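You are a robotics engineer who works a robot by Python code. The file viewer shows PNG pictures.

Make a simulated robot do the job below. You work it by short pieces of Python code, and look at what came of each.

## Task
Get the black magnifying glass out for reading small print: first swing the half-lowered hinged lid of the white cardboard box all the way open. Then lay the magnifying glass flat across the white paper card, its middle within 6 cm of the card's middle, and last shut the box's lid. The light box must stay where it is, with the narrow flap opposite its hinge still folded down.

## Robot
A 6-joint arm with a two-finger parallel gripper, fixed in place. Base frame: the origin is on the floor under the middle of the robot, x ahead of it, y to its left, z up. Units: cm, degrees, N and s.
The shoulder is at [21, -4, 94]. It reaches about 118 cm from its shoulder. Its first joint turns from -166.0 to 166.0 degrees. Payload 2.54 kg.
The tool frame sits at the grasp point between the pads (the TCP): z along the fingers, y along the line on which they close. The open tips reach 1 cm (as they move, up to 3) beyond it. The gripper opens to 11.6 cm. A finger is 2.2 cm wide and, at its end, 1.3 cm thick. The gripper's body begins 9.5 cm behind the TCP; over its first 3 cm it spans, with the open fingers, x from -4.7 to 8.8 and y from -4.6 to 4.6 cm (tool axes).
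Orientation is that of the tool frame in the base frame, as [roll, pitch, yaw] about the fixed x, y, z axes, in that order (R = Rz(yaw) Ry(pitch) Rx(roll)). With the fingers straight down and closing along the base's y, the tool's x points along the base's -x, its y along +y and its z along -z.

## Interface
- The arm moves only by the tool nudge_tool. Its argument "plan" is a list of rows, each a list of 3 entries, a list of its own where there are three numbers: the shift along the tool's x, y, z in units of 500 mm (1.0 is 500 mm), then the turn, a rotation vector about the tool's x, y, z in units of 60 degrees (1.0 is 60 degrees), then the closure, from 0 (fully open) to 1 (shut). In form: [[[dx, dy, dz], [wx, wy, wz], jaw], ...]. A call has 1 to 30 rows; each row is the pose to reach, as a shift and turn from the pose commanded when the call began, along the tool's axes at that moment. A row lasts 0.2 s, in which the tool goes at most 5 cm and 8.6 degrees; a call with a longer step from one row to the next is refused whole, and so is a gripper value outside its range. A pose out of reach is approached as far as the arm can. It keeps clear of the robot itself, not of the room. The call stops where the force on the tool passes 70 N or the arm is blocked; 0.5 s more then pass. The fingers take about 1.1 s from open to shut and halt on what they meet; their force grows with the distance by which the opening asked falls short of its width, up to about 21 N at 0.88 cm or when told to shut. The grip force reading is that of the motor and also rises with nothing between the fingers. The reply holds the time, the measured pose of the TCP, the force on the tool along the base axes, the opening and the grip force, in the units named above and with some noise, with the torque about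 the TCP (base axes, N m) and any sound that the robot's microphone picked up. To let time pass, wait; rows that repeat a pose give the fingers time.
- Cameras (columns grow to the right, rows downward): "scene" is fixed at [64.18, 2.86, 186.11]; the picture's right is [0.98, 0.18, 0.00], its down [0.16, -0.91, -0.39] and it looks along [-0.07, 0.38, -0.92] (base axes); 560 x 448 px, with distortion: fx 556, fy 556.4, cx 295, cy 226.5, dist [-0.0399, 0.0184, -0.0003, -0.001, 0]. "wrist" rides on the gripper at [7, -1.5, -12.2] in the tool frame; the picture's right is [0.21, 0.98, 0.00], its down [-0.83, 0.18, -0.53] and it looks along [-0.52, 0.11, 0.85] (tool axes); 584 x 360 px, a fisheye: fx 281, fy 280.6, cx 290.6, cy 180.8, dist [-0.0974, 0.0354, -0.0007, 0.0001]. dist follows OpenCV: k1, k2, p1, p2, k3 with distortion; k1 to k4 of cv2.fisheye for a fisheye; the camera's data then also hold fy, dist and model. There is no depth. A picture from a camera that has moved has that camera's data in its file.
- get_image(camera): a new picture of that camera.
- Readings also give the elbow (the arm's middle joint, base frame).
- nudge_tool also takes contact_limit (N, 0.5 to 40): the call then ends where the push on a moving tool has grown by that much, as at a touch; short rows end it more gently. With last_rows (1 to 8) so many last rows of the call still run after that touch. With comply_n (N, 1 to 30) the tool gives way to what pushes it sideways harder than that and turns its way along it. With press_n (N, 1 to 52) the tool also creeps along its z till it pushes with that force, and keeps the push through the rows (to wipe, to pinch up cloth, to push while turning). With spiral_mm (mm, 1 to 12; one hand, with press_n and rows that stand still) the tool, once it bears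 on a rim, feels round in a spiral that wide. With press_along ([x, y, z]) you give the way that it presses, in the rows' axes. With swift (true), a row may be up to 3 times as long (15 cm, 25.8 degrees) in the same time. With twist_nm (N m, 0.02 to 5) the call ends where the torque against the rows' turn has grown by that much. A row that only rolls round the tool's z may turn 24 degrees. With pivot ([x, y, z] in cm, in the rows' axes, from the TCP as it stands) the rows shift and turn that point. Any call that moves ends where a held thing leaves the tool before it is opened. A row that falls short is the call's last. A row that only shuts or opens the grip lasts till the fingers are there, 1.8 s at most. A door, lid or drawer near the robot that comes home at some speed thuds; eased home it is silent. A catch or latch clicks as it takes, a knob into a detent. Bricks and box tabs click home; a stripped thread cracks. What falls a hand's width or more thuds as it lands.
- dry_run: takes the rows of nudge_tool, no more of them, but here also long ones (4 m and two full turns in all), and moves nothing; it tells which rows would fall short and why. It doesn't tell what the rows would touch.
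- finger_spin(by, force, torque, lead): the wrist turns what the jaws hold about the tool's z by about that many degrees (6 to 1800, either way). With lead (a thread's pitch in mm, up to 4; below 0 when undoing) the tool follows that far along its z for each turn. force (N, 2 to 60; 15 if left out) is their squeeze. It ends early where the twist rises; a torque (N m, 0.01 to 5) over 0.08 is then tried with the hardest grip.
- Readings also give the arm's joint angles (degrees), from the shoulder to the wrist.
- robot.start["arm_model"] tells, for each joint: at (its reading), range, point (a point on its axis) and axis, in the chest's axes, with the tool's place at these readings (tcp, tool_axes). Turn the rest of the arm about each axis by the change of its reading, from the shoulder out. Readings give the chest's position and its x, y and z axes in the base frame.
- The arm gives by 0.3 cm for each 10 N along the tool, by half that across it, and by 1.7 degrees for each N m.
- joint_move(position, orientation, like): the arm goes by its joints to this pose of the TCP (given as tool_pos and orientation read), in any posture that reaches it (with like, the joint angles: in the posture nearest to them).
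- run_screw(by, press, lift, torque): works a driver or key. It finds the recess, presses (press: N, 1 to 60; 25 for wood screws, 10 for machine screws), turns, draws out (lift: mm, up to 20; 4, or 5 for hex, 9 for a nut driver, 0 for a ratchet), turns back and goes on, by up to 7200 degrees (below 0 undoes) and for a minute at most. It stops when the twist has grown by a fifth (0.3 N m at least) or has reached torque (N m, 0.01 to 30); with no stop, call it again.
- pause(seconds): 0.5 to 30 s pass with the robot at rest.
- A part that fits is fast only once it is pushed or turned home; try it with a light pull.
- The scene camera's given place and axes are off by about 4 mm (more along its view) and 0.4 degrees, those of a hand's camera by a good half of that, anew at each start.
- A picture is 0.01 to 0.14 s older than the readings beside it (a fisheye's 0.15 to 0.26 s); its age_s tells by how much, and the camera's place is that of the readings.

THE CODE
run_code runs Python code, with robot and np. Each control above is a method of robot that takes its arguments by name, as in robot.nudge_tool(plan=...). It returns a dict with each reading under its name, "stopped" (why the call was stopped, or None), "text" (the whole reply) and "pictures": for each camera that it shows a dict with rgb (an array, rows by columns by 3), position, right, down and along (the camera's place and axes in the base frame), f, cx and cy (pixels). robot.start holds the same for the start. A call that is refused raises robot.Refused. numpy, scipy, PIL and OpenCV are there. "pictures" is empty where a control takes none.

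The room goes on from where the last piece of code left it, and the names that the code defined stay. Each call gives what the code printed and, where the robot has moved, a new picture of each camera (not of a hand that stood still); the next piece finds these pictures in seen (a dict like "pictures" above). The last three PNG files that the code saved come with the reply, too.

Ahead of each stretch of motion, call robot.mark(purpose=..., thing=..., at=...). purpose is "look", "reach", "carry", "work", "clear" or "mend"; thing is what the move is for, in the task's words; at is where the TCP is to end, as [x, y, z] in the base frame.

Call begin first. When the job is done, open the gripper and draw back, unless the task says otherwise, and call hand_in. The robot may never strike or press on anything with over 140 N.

Request:
begin()

```text
The code runs in /workdir/runs/start0.
time: 0.0
tool_pos: [32.87, 33.26, 123.52]
orientation: [179.9, 0.0, -179.9]
ft_force: [0.9, 0.1, 0.3]
moment: [-0.01, -0.02, 0.0]
grip_width: 11.61
grasp_force: 0.0
joint angles: [-72.3, -11.7, 0.0, 74.4, 0.0, 89.9, 72.3]
elbow: [18.07, -12.76, 137.53]
chest position: [21.06, 0.04, 93.88]
chest axes: [[1.0, 0.0004, -0.0005], [-0.0004, 1.0, -0.0003], [0.0005, 0.0003, 1.0]]
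at 0 s; pictures: scene, wrist
```

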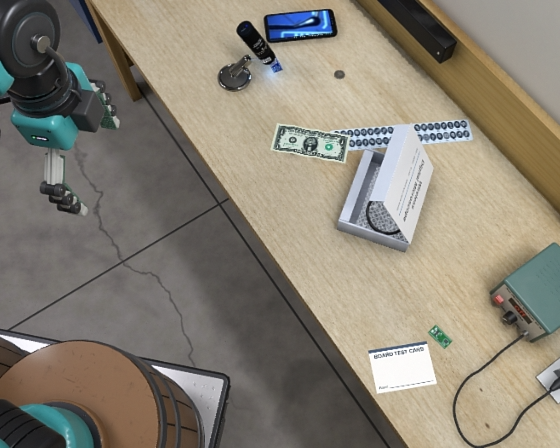

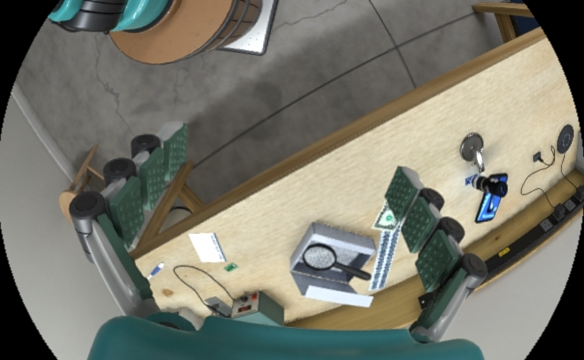

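```python
import json, cv2
from PIL import Image
s=robot.start
for k,v in s.items():
    if k!='pictures': print(k,v)
for c,p in s['pictures'].items():
    print(c,{k:v for k,v in p.items() if k!='rgb'})
def crop(rgb,box,sc,name):
    im=Image.fromarray(np.asarray(rgb).astype(np.uint8)).crop(box)
    im=im.resize((int(im.width*sc),int(im.height*sc)),Image.BICUBIC); im.save(name)
crop(s['pictures']['scene']['rgb'],(320,110,460,270),7,'a.png')
crop(s['pictures']['wrist']['rgb'],(270,200,410,320),8,'b.png')
crop(s['pictures']['wrist']['rgb'],(0,0,584,360),2.5,'c.png')
```

```text
stopped None
text time: 0.0
tool_pos: [32.87, 33.26, 123.52]
orientation: [179.9, 0.0, -179.9]
ft_force: [0.9, 0.1, 0.3]
moment: [-0.01, -0.02, 0.0]
grip_width: 11.61
grasp_force: 0.0
joint angles: [-72.3, -11.7, 0.0, 74.4, 0.0, 89.9, 72.3]
elbow: [18.07, -12.76, 137.53]
chest position: [21.06, 0.04, 93.88]
chest axes: [[1.0, 0.0004, -0.0005], [-0.0004, 1.0, -0.0003], [0.0005, 0.0003, 1.0]]
time 0.0
tool_pos [32.87, 33.26, 123.52]
orientation [179.9, 0.0, -179.9]
ft_force [0.9, 0.1, 0.3]
moment [-0.01, -0.02, 0.0]
grip_width 11.61
grasp_force 0.0
joint angles [-72.3, -11.7, 0.0, 74.4, 0.0, 89.9, 72.3]
elbow [18.07, -12.76, 137.53]
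chest position [21.06, 0.04, 93.88]
chest axes [[1.0, 0.0004, -0.0005], [-0.0004, 1.0, -0.0003], [0.0005, 0.0003, 1.0]]
arm_model {'at': [-72.32, -11.67, 0.0, 74.35, 0.04, 89.94, 72.26], 'range': [[-164.0, 164.0], [-52.0, 84.0], [0.0, 0.0], [28.0, 167.0], [-164.0, 164.0], [-115.0, 115.0], [-172.0, 172.0]], 'point': [[-0.04, -4.03, -15.92], [-0.05, -4.03, 0.08], [-0.87, -6.61, 13.16], [-2.8, -12.63, 43.67], [8.74, 23.59, 54.34], [11.77, 33.12, 54.34], [11.77, 33.13, 47.84]], 'axis': [[0.0005, 0.0003, -1.0], [0.0, 0.0, 0.0], [0.0, 0.0, 0.0], [0.0, 0.0, 0.0], [0.3037, 0.9528, 0.0005], [-0.9528, 0.3037, 0.0003], [0.0001, 0.0015, -1.0]], 'slides': [False, False, False, False, False, False, False], 'tcp': [11.78, 33.16, 29.84], 'tool_axes': [[-1.0, -0.0011, -0.0001], [-0.001, 1.0, 0.0015], [0.0001, 0.0015, -1.0]]}
scene {'position': array([ 64.18,   2.86, 186.11]), 'right': array([0.9839, 0.1787, 0.    ]), 'down': array([ 0.1647, -0.9068, -0.3881]), 'along': array([-0.0694,  0.3819, -0.9216]), 'f': 556.0, 'cx': 295.0, 'cy': 226.5, 'fy': 556.4, 'dist': array([-0.0399,  0.0184, -0.0003, -0.001 ,  0.    ]), 'model': 'radial', 'age_s': 0.084}
wrist {'position': array([ 25.88,  31.78, 135.73]), 'right': array([-2.158e-01,  9.764e-01,  4.000e-04]), 'down': array([0.8257, 0.1823, 0.5339]), 'along': array([ 0.5214,  0.1157, -0.8455]), 'f': 281.0, 'cx': 290.6, 'cy': 180.8, 'fy': 280.6, 'dist': array([-0.0974,  0.0354, -0.0007,  0.0001]), 'model': 'fisheye', 'age_s': 0.185}
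at 0 s; pictures: a.png, b.png, c.png
```

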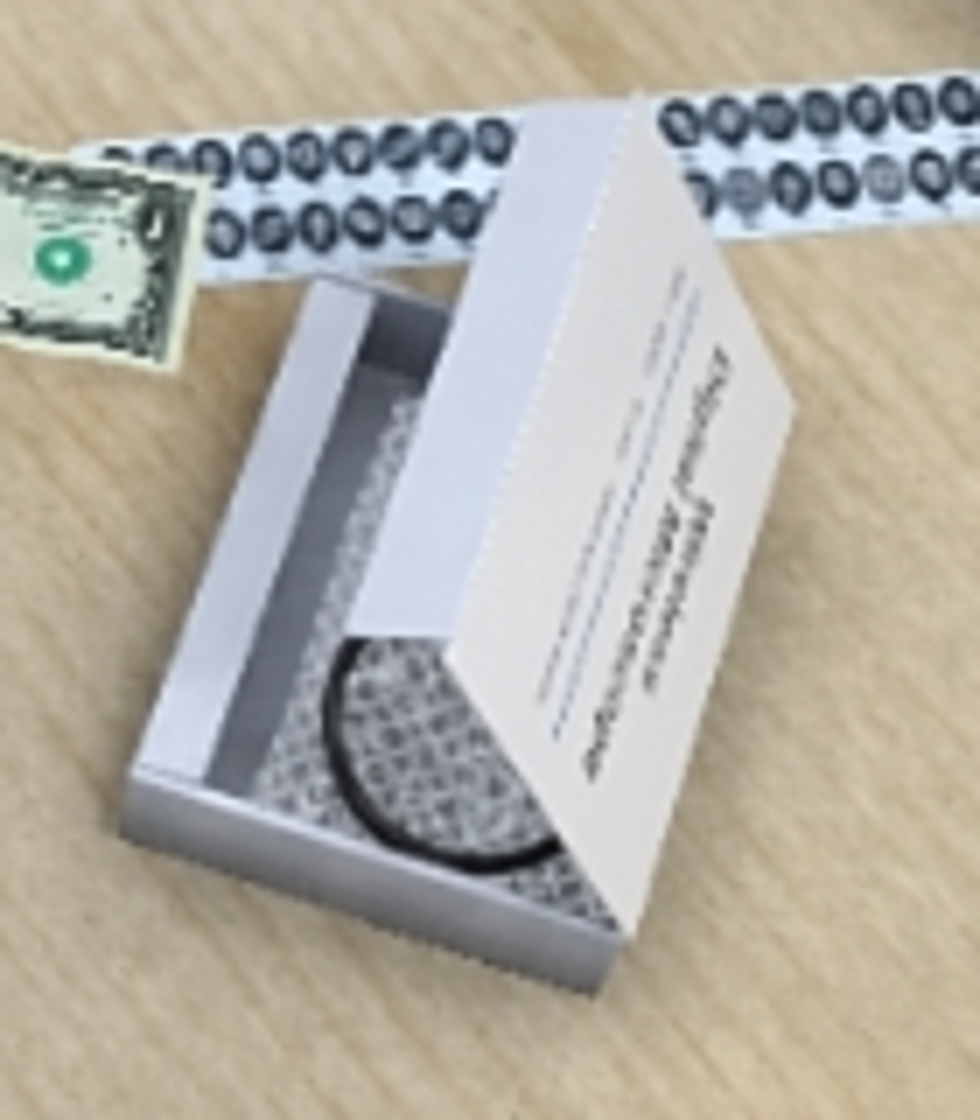

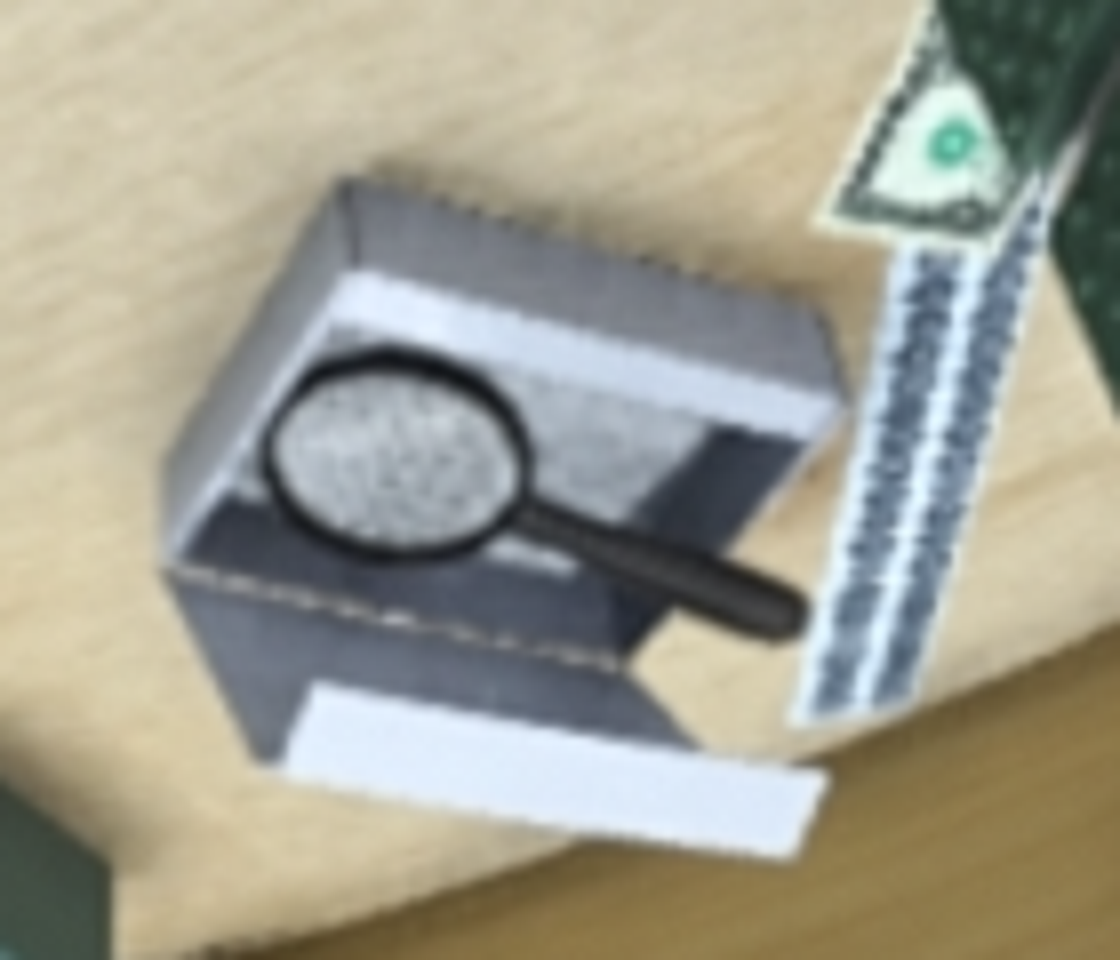

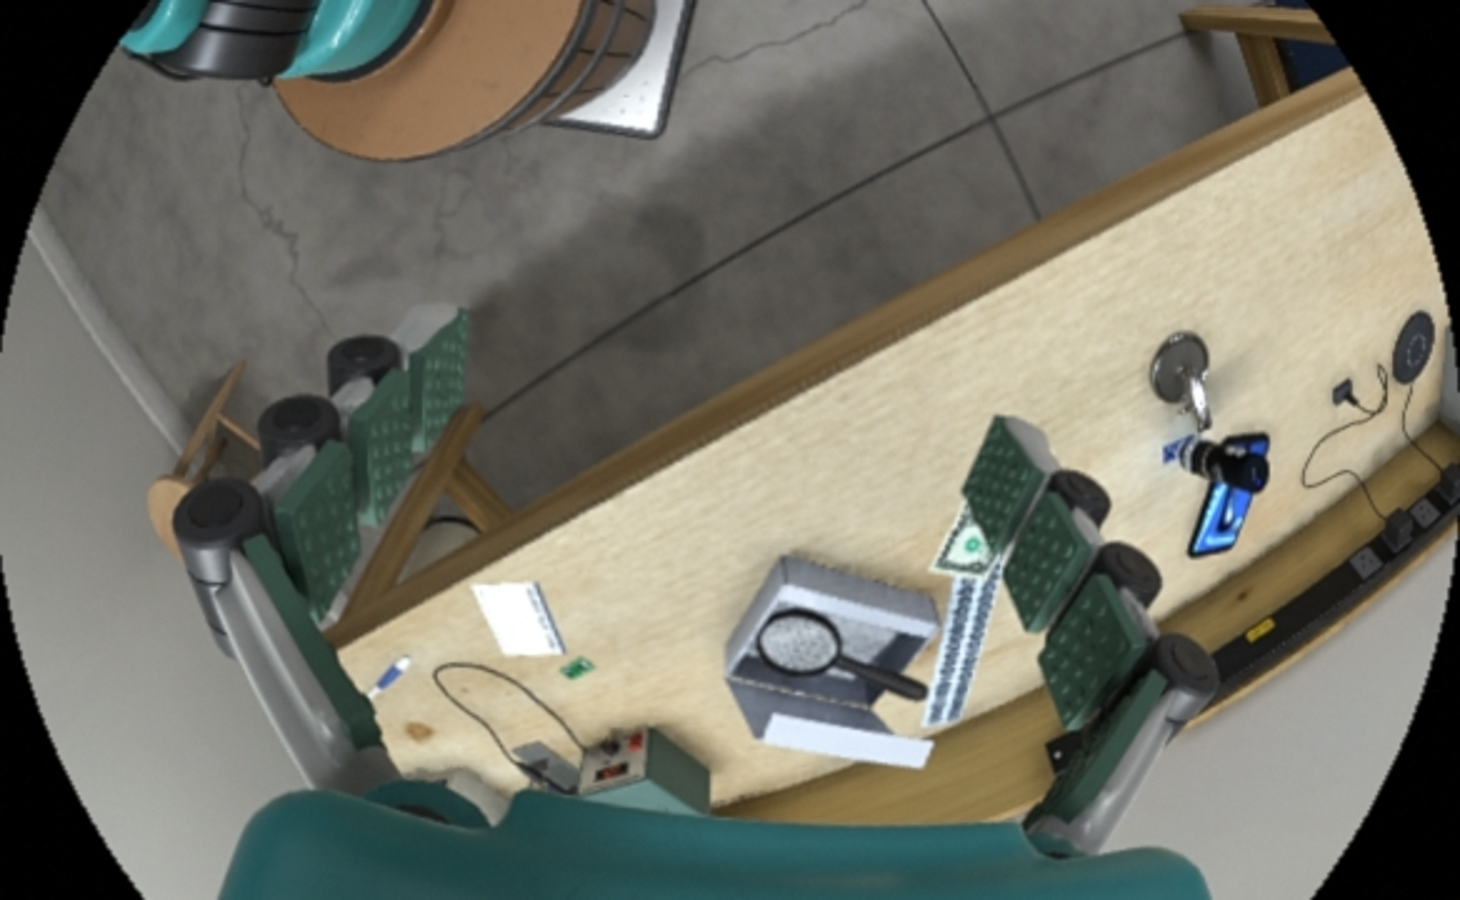

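```python
from scipy.spatial.transform import Rotation as Rot
from scipy.optimize import least_squares
np.set_printoptions(precision=2,suppress=True)
def KK(p): return np.array([[p['f'],0,p['cx']],[0,p['fy'],p['cy']],[0,0,1.]])
def RR(p): return np.array([p['right'],p['down'],p['along']]).T
def ray(p,uv):
    a=np.array(uv,float).reshape(1,1,2)
    if p['model']=='fisheye': n=cv2.fisheye.undistortPoints(a,KK(p),np.array(p['dist'],float))
    else: n=cv2.undistortPoints(a,KK(p),np.array(p['dist'],float))
    d=RR(p)@np.array([*n.ravel(),1]); return np.array(p['position'],float),d/np.linalg.norm(d)
def proj(p,X):
    X=np.atleast_2d(np.array(X,float)); c=(X-np.array(p['position']))@RR(p)
    if p['model']=='fisheye':
        r=np.hypot(c[:,0],c[:,1]); th=np.arctan2(r,c[:,2]); k=p['dist']
        td=th*(1+k[0]*th**2+k[1]*th**4+k[2]*th**6+k[3]*th**8)
        return np.stack([p['cx']+p['f']*td*c[:,0]/r,p['cy']+p['fy']*td*c[:,1]/r],1)
    return cv2.projectPoints(c.reshape(-1,1,3),np.zeros(3),np.zeros(3),KK(p),np.array(p['dist'],float))[0].reshape(-1,2)
def tri(*obs):
    A=np.zeros((3,3));b=np.zeros(3);rs=[]
    for p,uv in obs:
        o,d=ray(p,uv);M=np.eye(3)-np.outer(d,d);A+=M;b+=M@o;rs.append((o,M))
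    X=np.linalg.solve(A,b); return X,[round(float(np.linalg.norm(M@(X-o))),2) for o,M in rs]
def onz(p,uv,z):
    o,d=ray(p,uv); return o+d*(z-o[2])/d[2]
def un(box,sc): return lambda x,y:(box[0]+x/sc-0.5,box[1]+y/sc-0.5)
S0=s['pictures']['scene'];W0=s['pictures']['wrist']
a=un((320,110),7);b=un((270,200),8)
pts={'ftn':(a(135,770),b(345,270)),'fbn':(a(120,835),b(345,178)),'htn':(a(630,935),b(165,565)),'ftf':(a(315,280),b(848,405)),'htf':(a(797,405),b(630,665)),
'ltn':(a(447,655),b(258,765)),'ltf':(a(642,95),b(810,862)),'fln':(a(343,635),b(315,685)),'flf':(a(525,103),b(828,772)),'bill':(a(178,373),b(813,222))}
for k,(u,v) in pts.items(): print(k,*tri((S0,u),(W0,v)))
crop(S0['rgb'],(350,310,470,410),8,'a.png')
crop(W0['rgb'],(175,220,255,285),10,'b.png')
crop(S0['rgb'],(0,0,560,448),2.5,'c.png')
```

```text
ftn [64.84 45.03 91.78] [0.23, 0.23]
fbn [64.79 45.05 87.83] [0.47, 0.47]
htn [78.29 42.94 91.61] [0.38, 0.38]
ftf [67.52 61.12 91.73] [0.54, 0.54]
htf [81.28 59.54 91.42] [0.34, 0.34]
ltn [ 71.51  43.95 103.76] [0.25, 0.25]
ltf [ 74.44  60.53 103.87] [0.56, 0.56]
fln [ 69.11  44.71 102.67] [0.38, 0.38]
flf [ 71.71  60.29 102.62] [0.3, 0.3]
bill [64.2  59.66 87.51] [0.33, 0.33]
at 0 s; pictures: a.png, b.png, c.png
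```

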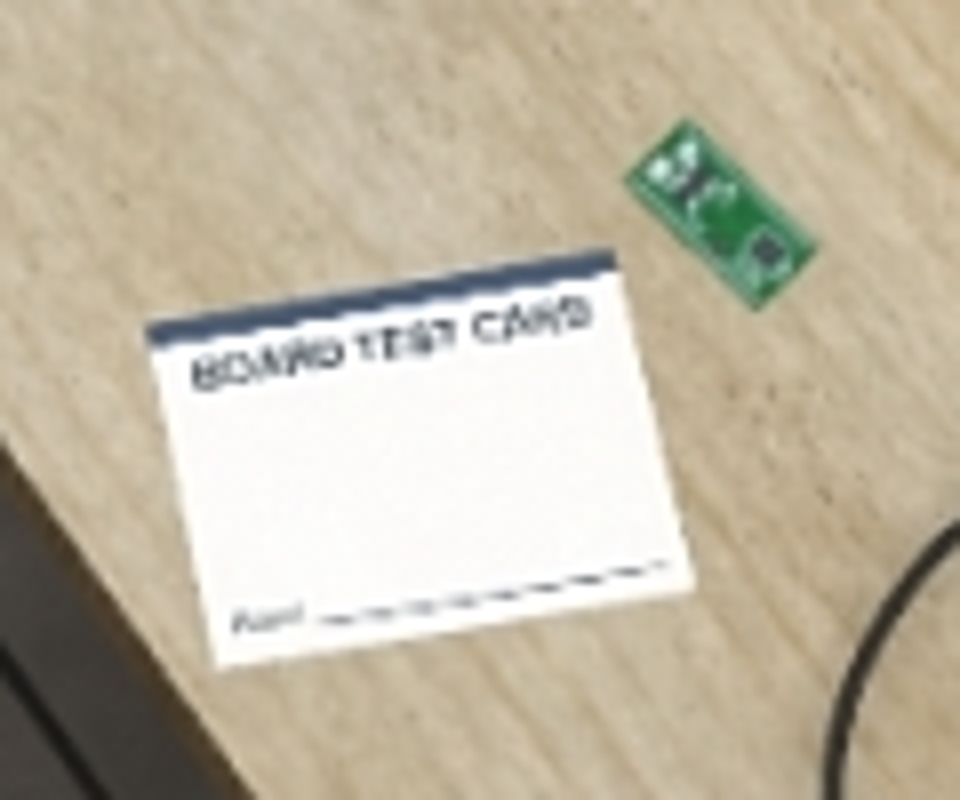

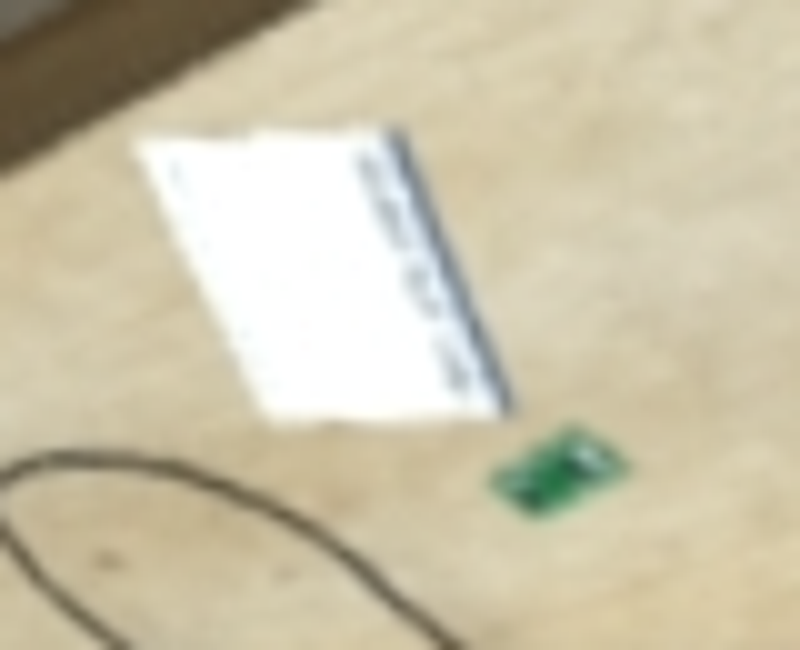

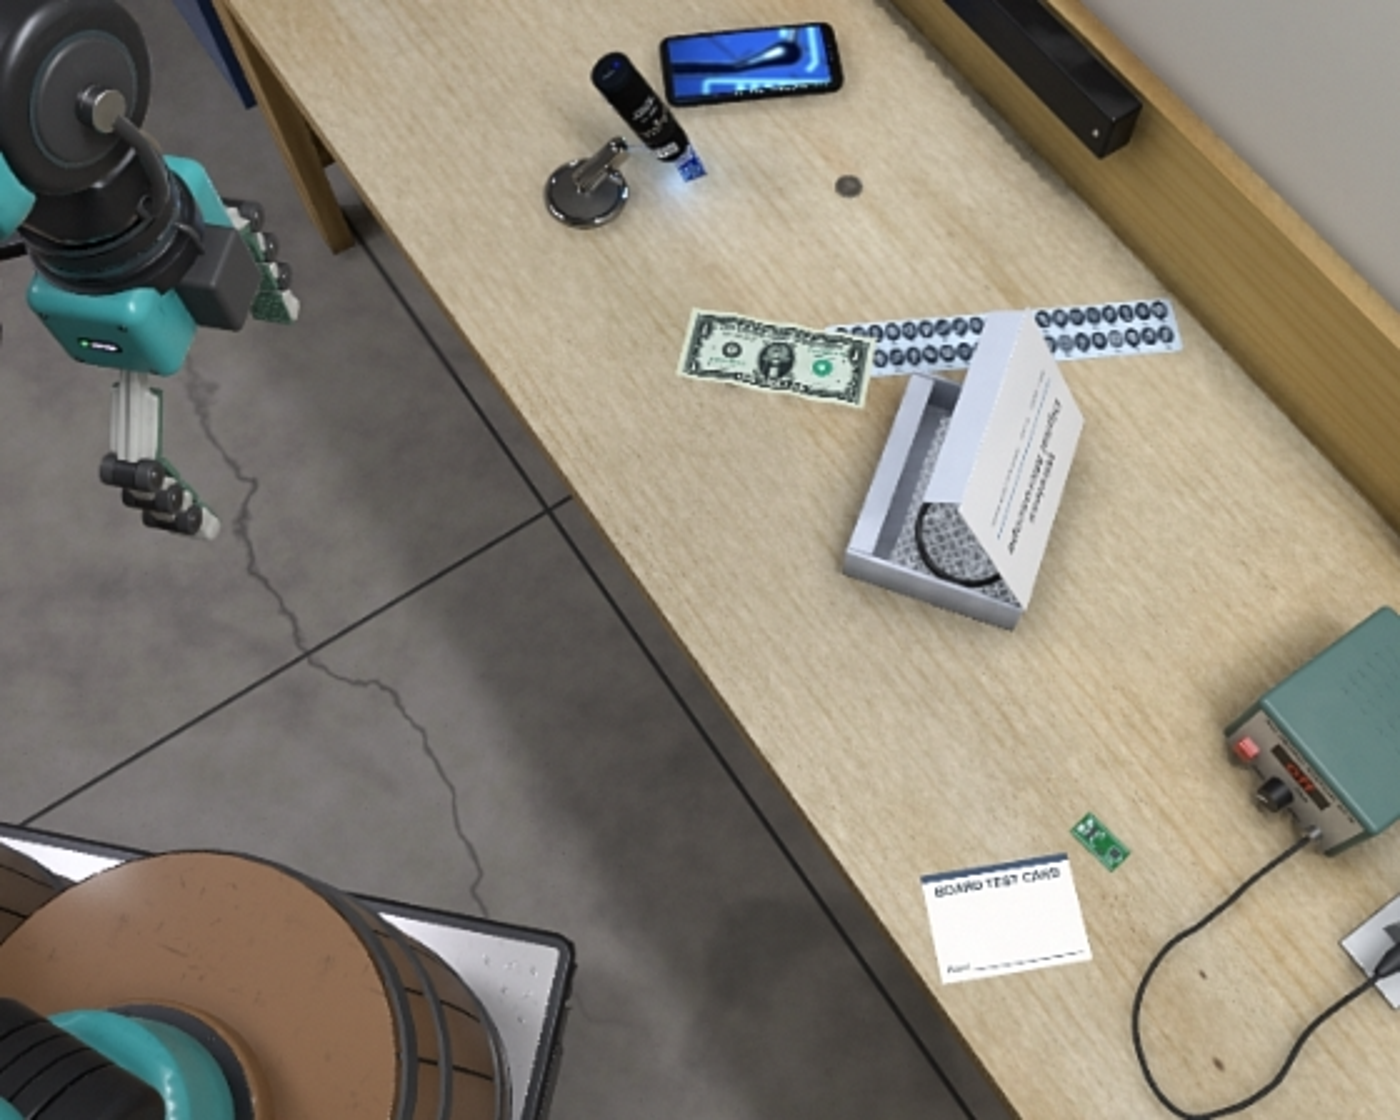

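```python
a=un((350,310),8);b=un((175,220),10)
cp={'tl':(a(143,328),b(403,127)),'tr':(a(612,247),b(520,415)),'br':(a(697,590),b(270,425)),'bl':(a(218,670),b(132,135)),'pcb':(a(722,215),b(557,472))}
for k,(u,v) in cp.items(): print(k,*tri((S0,u),(W0,v)))
c=un((0,0),2.5)
for n,q in dict(e1=(215,0),e2=(575,490),e3=(1025,1120),back1=(1400,545),back2=(1040,190),sol1=(1225,740),sol2=(1330,855),cab=(1135,1020),cab2=(1170,940),cab3=(1160,1110)).items(): print(n,onz(S0,c(*q),87.5))
def avg(cam,n=6):
    ps=[robot.get_image(camera=cam)['pictures'][cam] for i in range(n)]
    p=dict(ps[-1]);p['rgb']=np.mean([np.asarray(q['rgb'],float) for q in ps],0).round().astype(np.uint8);return p
S0a=avg('scene');W0a=avg('wrist')
print(W0a['position'],W0a['along'])
crop(S0a['rgb'],(320,110,460,270),7,'a.png')
crop(W0a['rgb'],(270,200,410,320),8,'b.png')
crop(S0a['rgb'],(0,0,160,240),5,'c.png')
```

```text
tl [73.77 23.17 87.4 ] [0.52, 0.52]
tr [83.79 26.74 87.46] [0.47, 0.47]
br [86.33 19.68 87.58] [0.55, 0.55]
bl [76.32 16.1  87.28] [0.41, 0.41]
pcb [86.18 27.9  87.3 ] [0.44, 0.44]
e1 [-2.01 91.85 87.5 ]
e2 [42.87 47.94 87.5 ]
e3 [82.58  7.98 87.5 ]
back1 [107.33  54.84  87.5 ]
back2 [76.28 83.62 87.5 ]
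sol1 [94.43 36.57 87.5 ]
sol2 [102.3   29.36  87.5 ]
cab [89.32 15.64 87.5 ]
cab2 [91.34 21.42 87.5 ]
cab3 [91.42 10.15 87.5 ]
[ 25.88  31.78 135.73] [ 0.52  0.12 -0.85]
at 0 s; pictures: a.png, b.png, c.png
```

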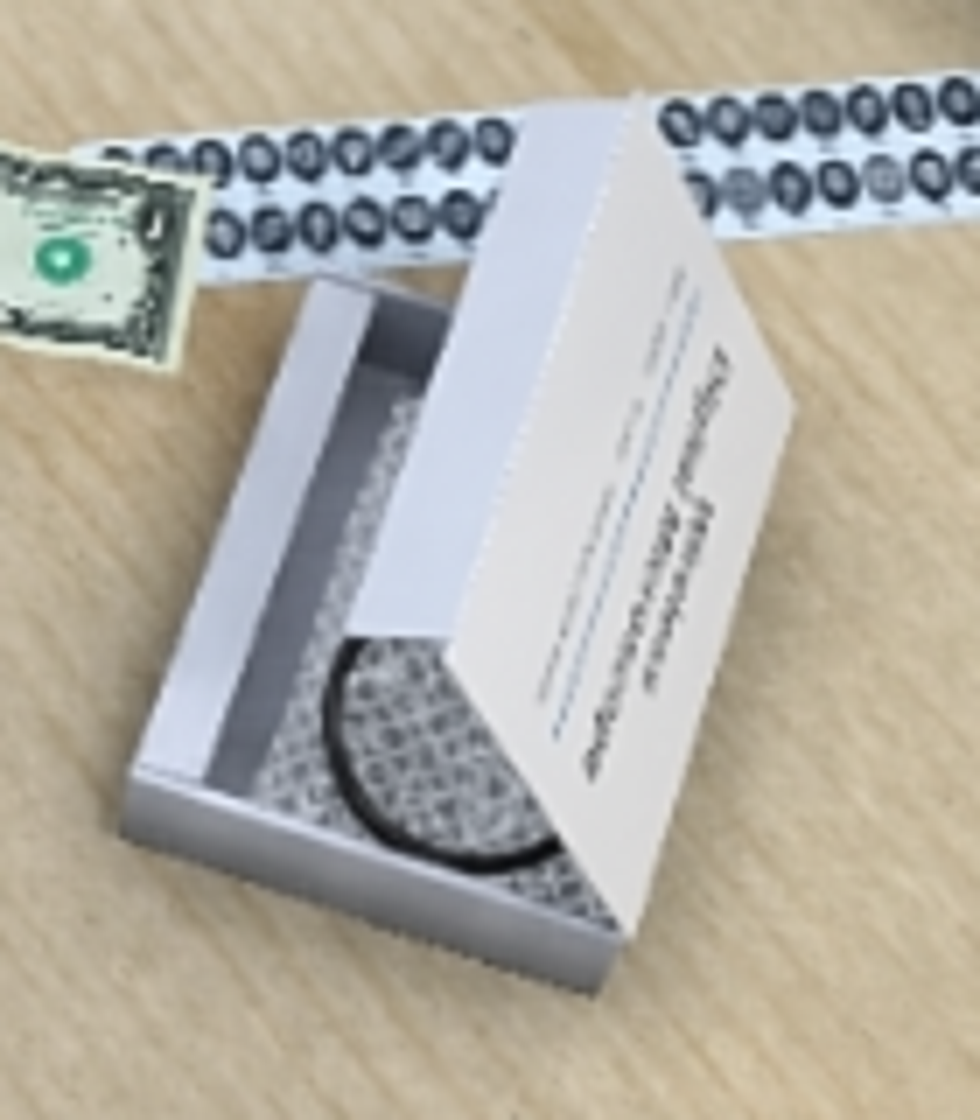

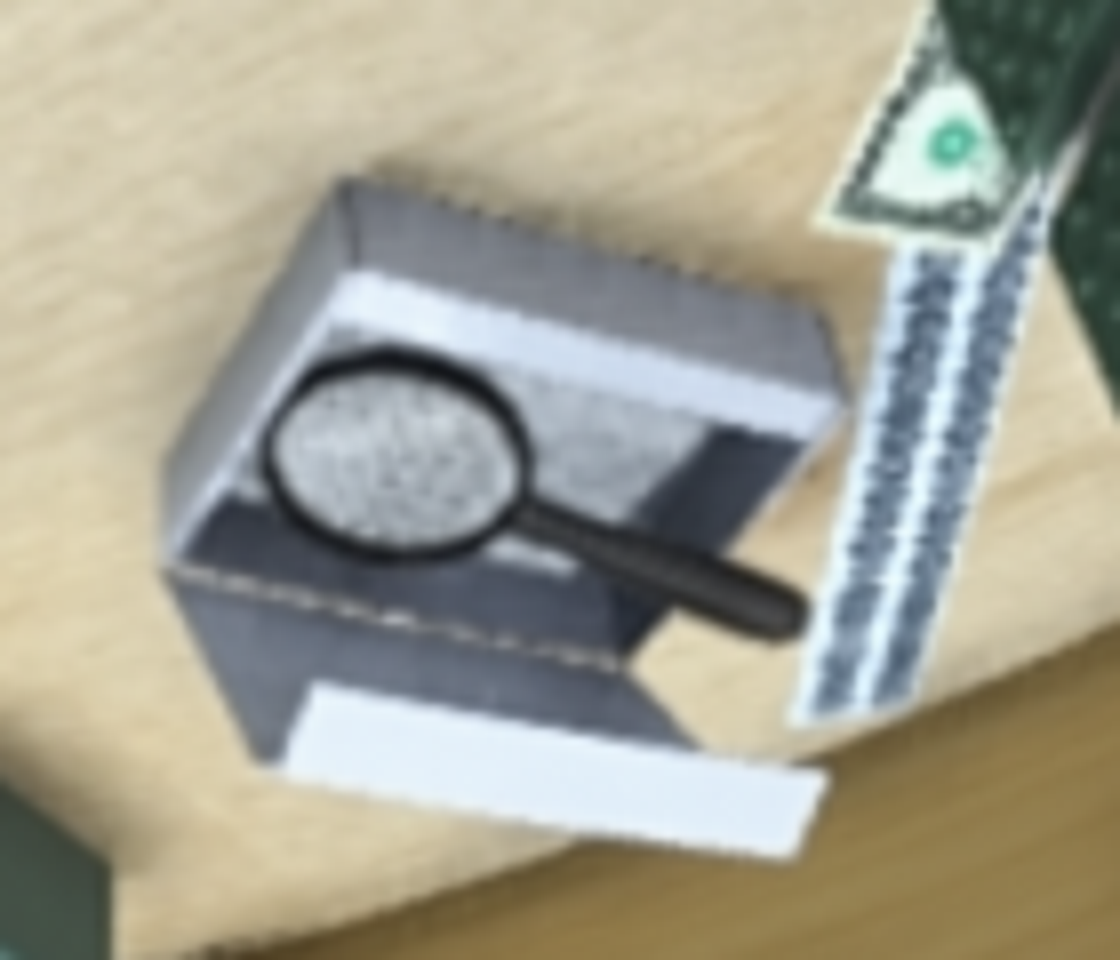

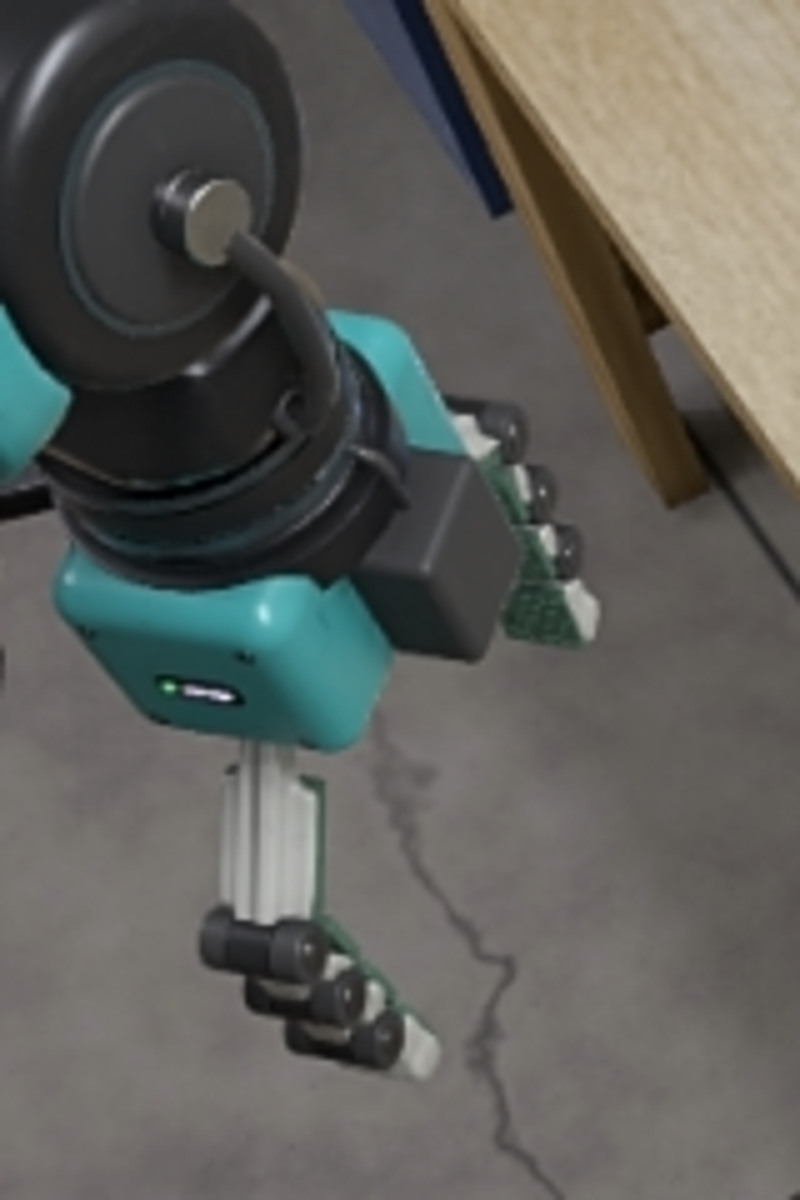

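```python
from scipy.spatial.transform import Slerp
from scipy.interpolate import CubicSpline, PchipInterpolator
Z=np.array([0,0,1.])
H0=np.array([78.3,42.9,91.55]);az=np.radians(79.9)
hv=np.array([np.cos(az),np.sin(az),0]);uv_=np.array([np.sin(az),-np.cos(az),0])
def B(u,h,z): return H0+u*uv_+h*hv+z*Z
def toB(X): d=np.array(X)-H0; return np.array([d@uv_,d@hv,d[2]])
def ori(azi,alpha):
    # fingers point toward azimuth azi, alpha below horizontal; camera side up/ahead
    f=np.array([np.cos(np.radians(azi)),np.sin(np.radians(azi)),0]);al=np.radians(alpha)
    z=f*np.cos(al)-Z*np.sin(al);x=f*np.sin(al)+Z*np.cos(al)
    return Rot.from_matrix(np.array([x,np.cross(z,x),z]).T)
def meas(r): return np.array(r['tool_pos'],float),Rot.from_euler('xyz',r['orientation'],degrees=True)
cmd={}
cmd['P'],cmd['R']=meas(s);cmd['j']=0.
def rows(poses):
    out=[]
    for P,R,j in poses:
        out.append([(cmd['R'].inv().apply(P-cmd['P'])/50).tolist(),(np.degrees((cmd['R'].inv()*R).as_rotvec())/60).tolist(),float(np.clip(j,0,1))])
    return out
def steps(poses):
    pp=[(cmd['P'],cmd['R'],0)]+list(poses)
    return max(np.linalg.norm(b[0]-a[0]) for a,b in zip(pp,pp[1:])),max(np.degrees((a[1].inv()*b[1]).magnitude()) for a,b in zip(pp,pp[1:]))
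def go(poses,**kw):
    r=robot.nudge_tool(plan=rows(poses),**kw)
    if r['stopped']: cmd['P'],cmd['R']=meas(r)
    else: cmd['P'],cmd['R']=poses[-1][0].copy(),poses[-1][1]
    cmd['j']=poses[-1][2]
    print(r['text']);return r
def ease(n,k=0.25):
    t=np.linspace(0,1,1001);v=np.minimum(1,np.minimum(t,1-t)/k);c=np.cumsum(v);c/=c[-1]
    return np.interp(np.arange(1,n+1)/n,t,c)
def line(P,R,j,n,jrows=None):
    sl=Slerp([0,1],Rot.concatenate([cmd['R'],R]));jr=jrows or n
    return [(cmd['P']+(P-cmd['P'])*t,sl(min(t,1)),cmd['j']+(j-cmd['j'])*min(1,(i+1)/jr)) for i,t in enumerate(ease(n))]
R1=ori(79.9,35);P1=B(-8.7,-5.5,12.4)
pl=line(P1,R1,1.0,19,14);print(P1,steps(pl))
print(robot.dry_run(plan=rows(pl+[(B(-8.7,0.5,8.3),R1,1),(B(-2,0.5,11),R1,1),(B(3.5,0.5,10),R1,1),(B(8,0.5,3),R1,1),(B(-6,14,10),ori(80,90),.5),(B(-6,14,1),ori(80,85),.5)]))['text'])
```

```text
[ 68.77  39.01 103.95] (np.float64(2.8975658174086383), np.float64(7.761382356934894))
every row is in reach
at 0 s; pictures: scene, wrist
```

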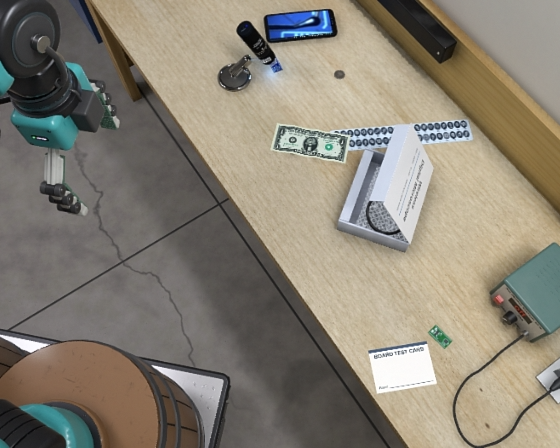

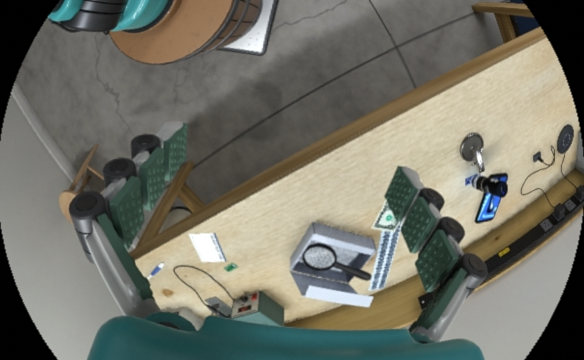

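```python
robot.mark(purpose="reach",thing="hinged lid of the white cardboard box",at=P1.tolist())
r=go(pl)
S1=avg('scene');W1=avg('wrist');r1=r
crop(S1['rgb'],(280,110,480,330),5,'a.png')
crop(W1['rgb'],(0,0,584,360),2.5,'b.png')
```

```text
time: 4.7
tool_pos: [68.84, 38.91, 104.23]
orientation: [179.8, -55.0, 80.2]
ft_force: [0.1, 0.4, 0.2]
moment: [0.03, -0.01, 0.02]
grip_width: 0.0
grasp_force: 17.6
joint angles: [-27.6, 7.4, 0.0, 120.1, 48.5, 59.9, 113.7]
elbow: [26.28, -1.5, 137.94]
joints allow a turn about the tool's z of: [50.0, -280.0]
chest position: [21.08, 0.04, 93.88]
chest axes: [[1.0, 0.0, -0.0007], [0.0, 1.0, -0.0004], [0.0007, 0.0004, 1.0]]
at 5 s; pictures: scene, wrist, a.png, b.png
```

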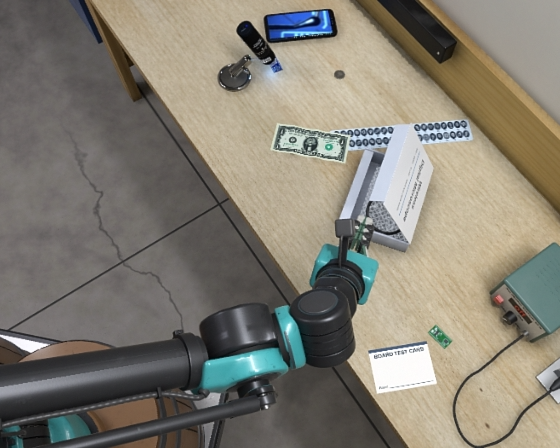

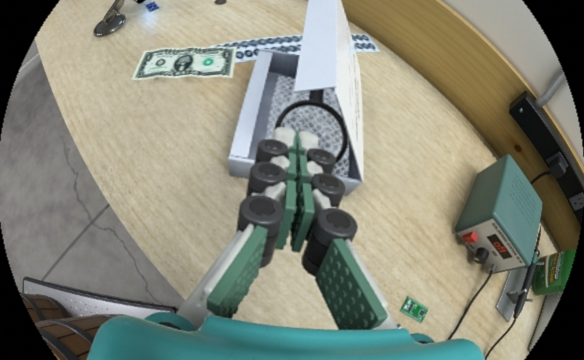

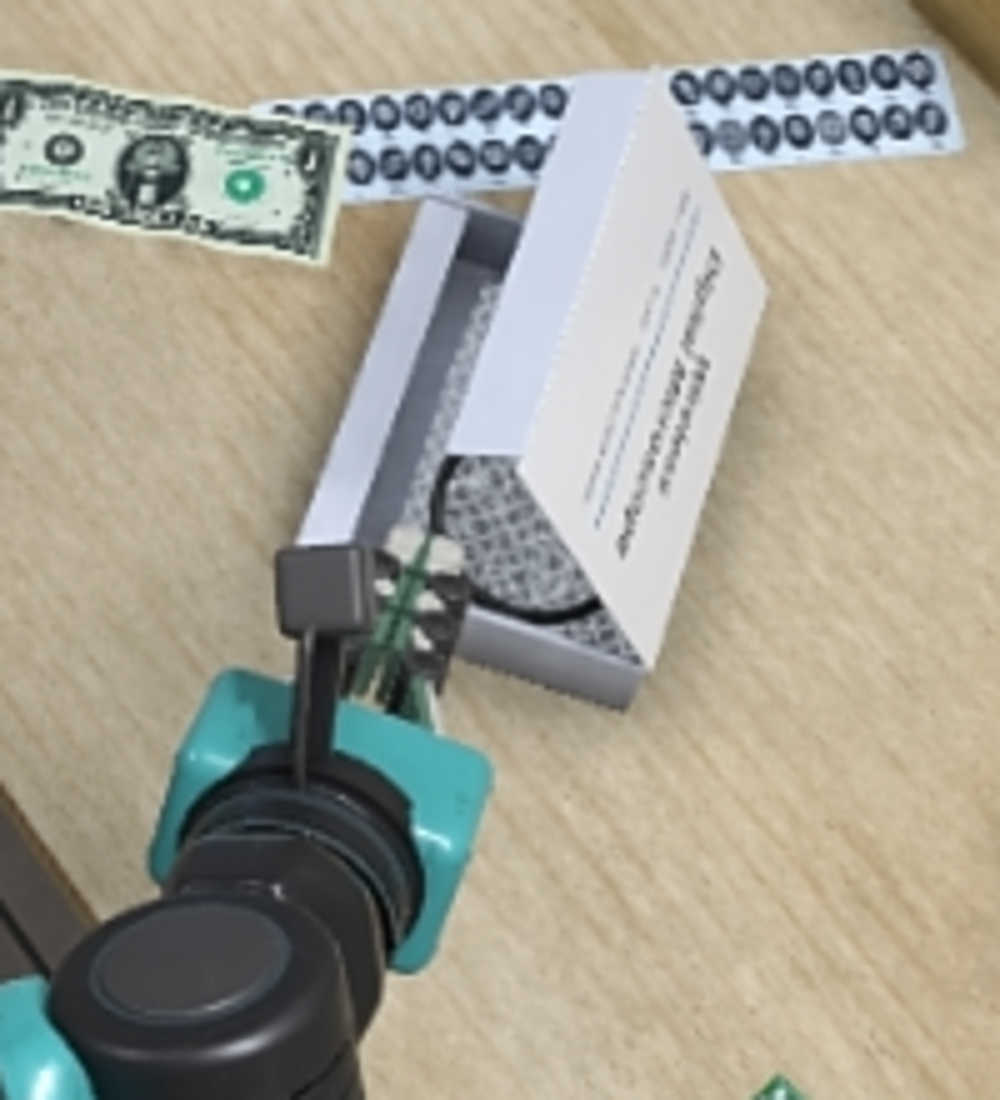

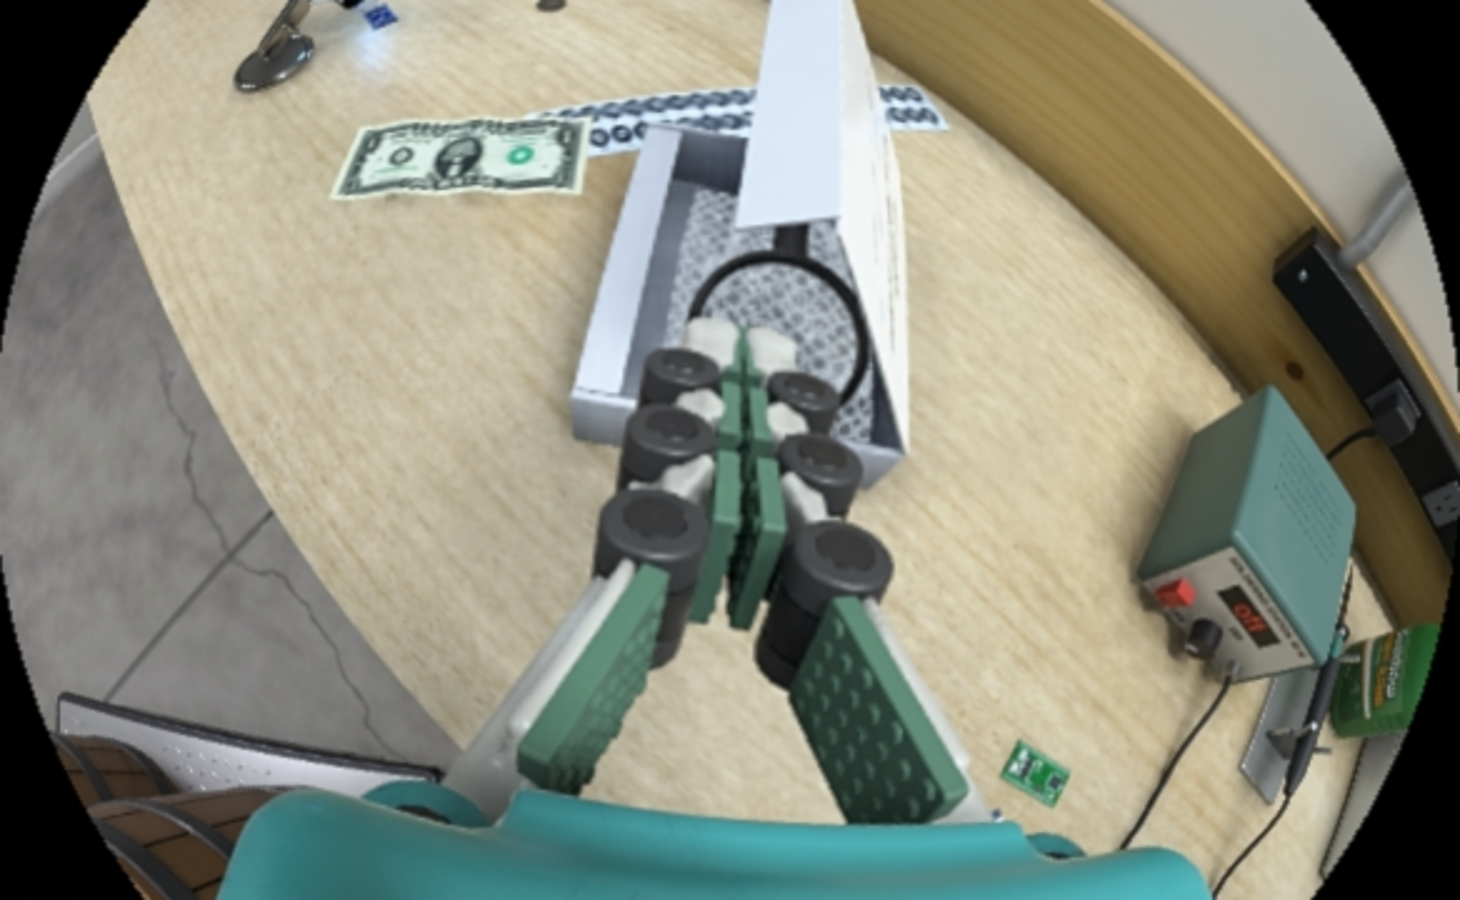

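```python
crop(W1['rgb'],(210,30,390,210),6,'a.png')
crop(S1['rgb'],(330,195,400,265),14,'b.png')
crop(W1['rgb'],(120,20,400,100),5,'c.png')
def intool(p,uv,r,x=None,y=None):
    P,R=meas(r);o,d=ray(p,uv);o=R.inv().apply(o-P);d=R.inv().apply(d)
    return o+d*((x-o[0])/d[0] if x is not None else (y-o[1])/d[1])
c=un((0,0),2.5)
for n,q in dict(tip=(743,327),tipL=(690,322),tipR=(795,338),k1L=(643,365),k1R=(836,393),k2L=(628,425),k2R=(860,462),k3R=(890,560)).items(): print(n,intool(W1,c(*q),r1,x=1.1))
```

```text
tip [1.1  0.11 3.38]
tipL [ 1.1  -1.15  3.03]
tipR [1.1  1.37 3.38]
k1L [ 1.1  -1.95  0.33]
k1R [1.1  2.03 0.81]
k2L [ 1.1  -1.95 -2.01]
k2R [ 1.1   2.12 -1.78]
k3R [ 1.1   2.17 -4.41]
at 5 s; pictures: a.png, b.png, c.png
```

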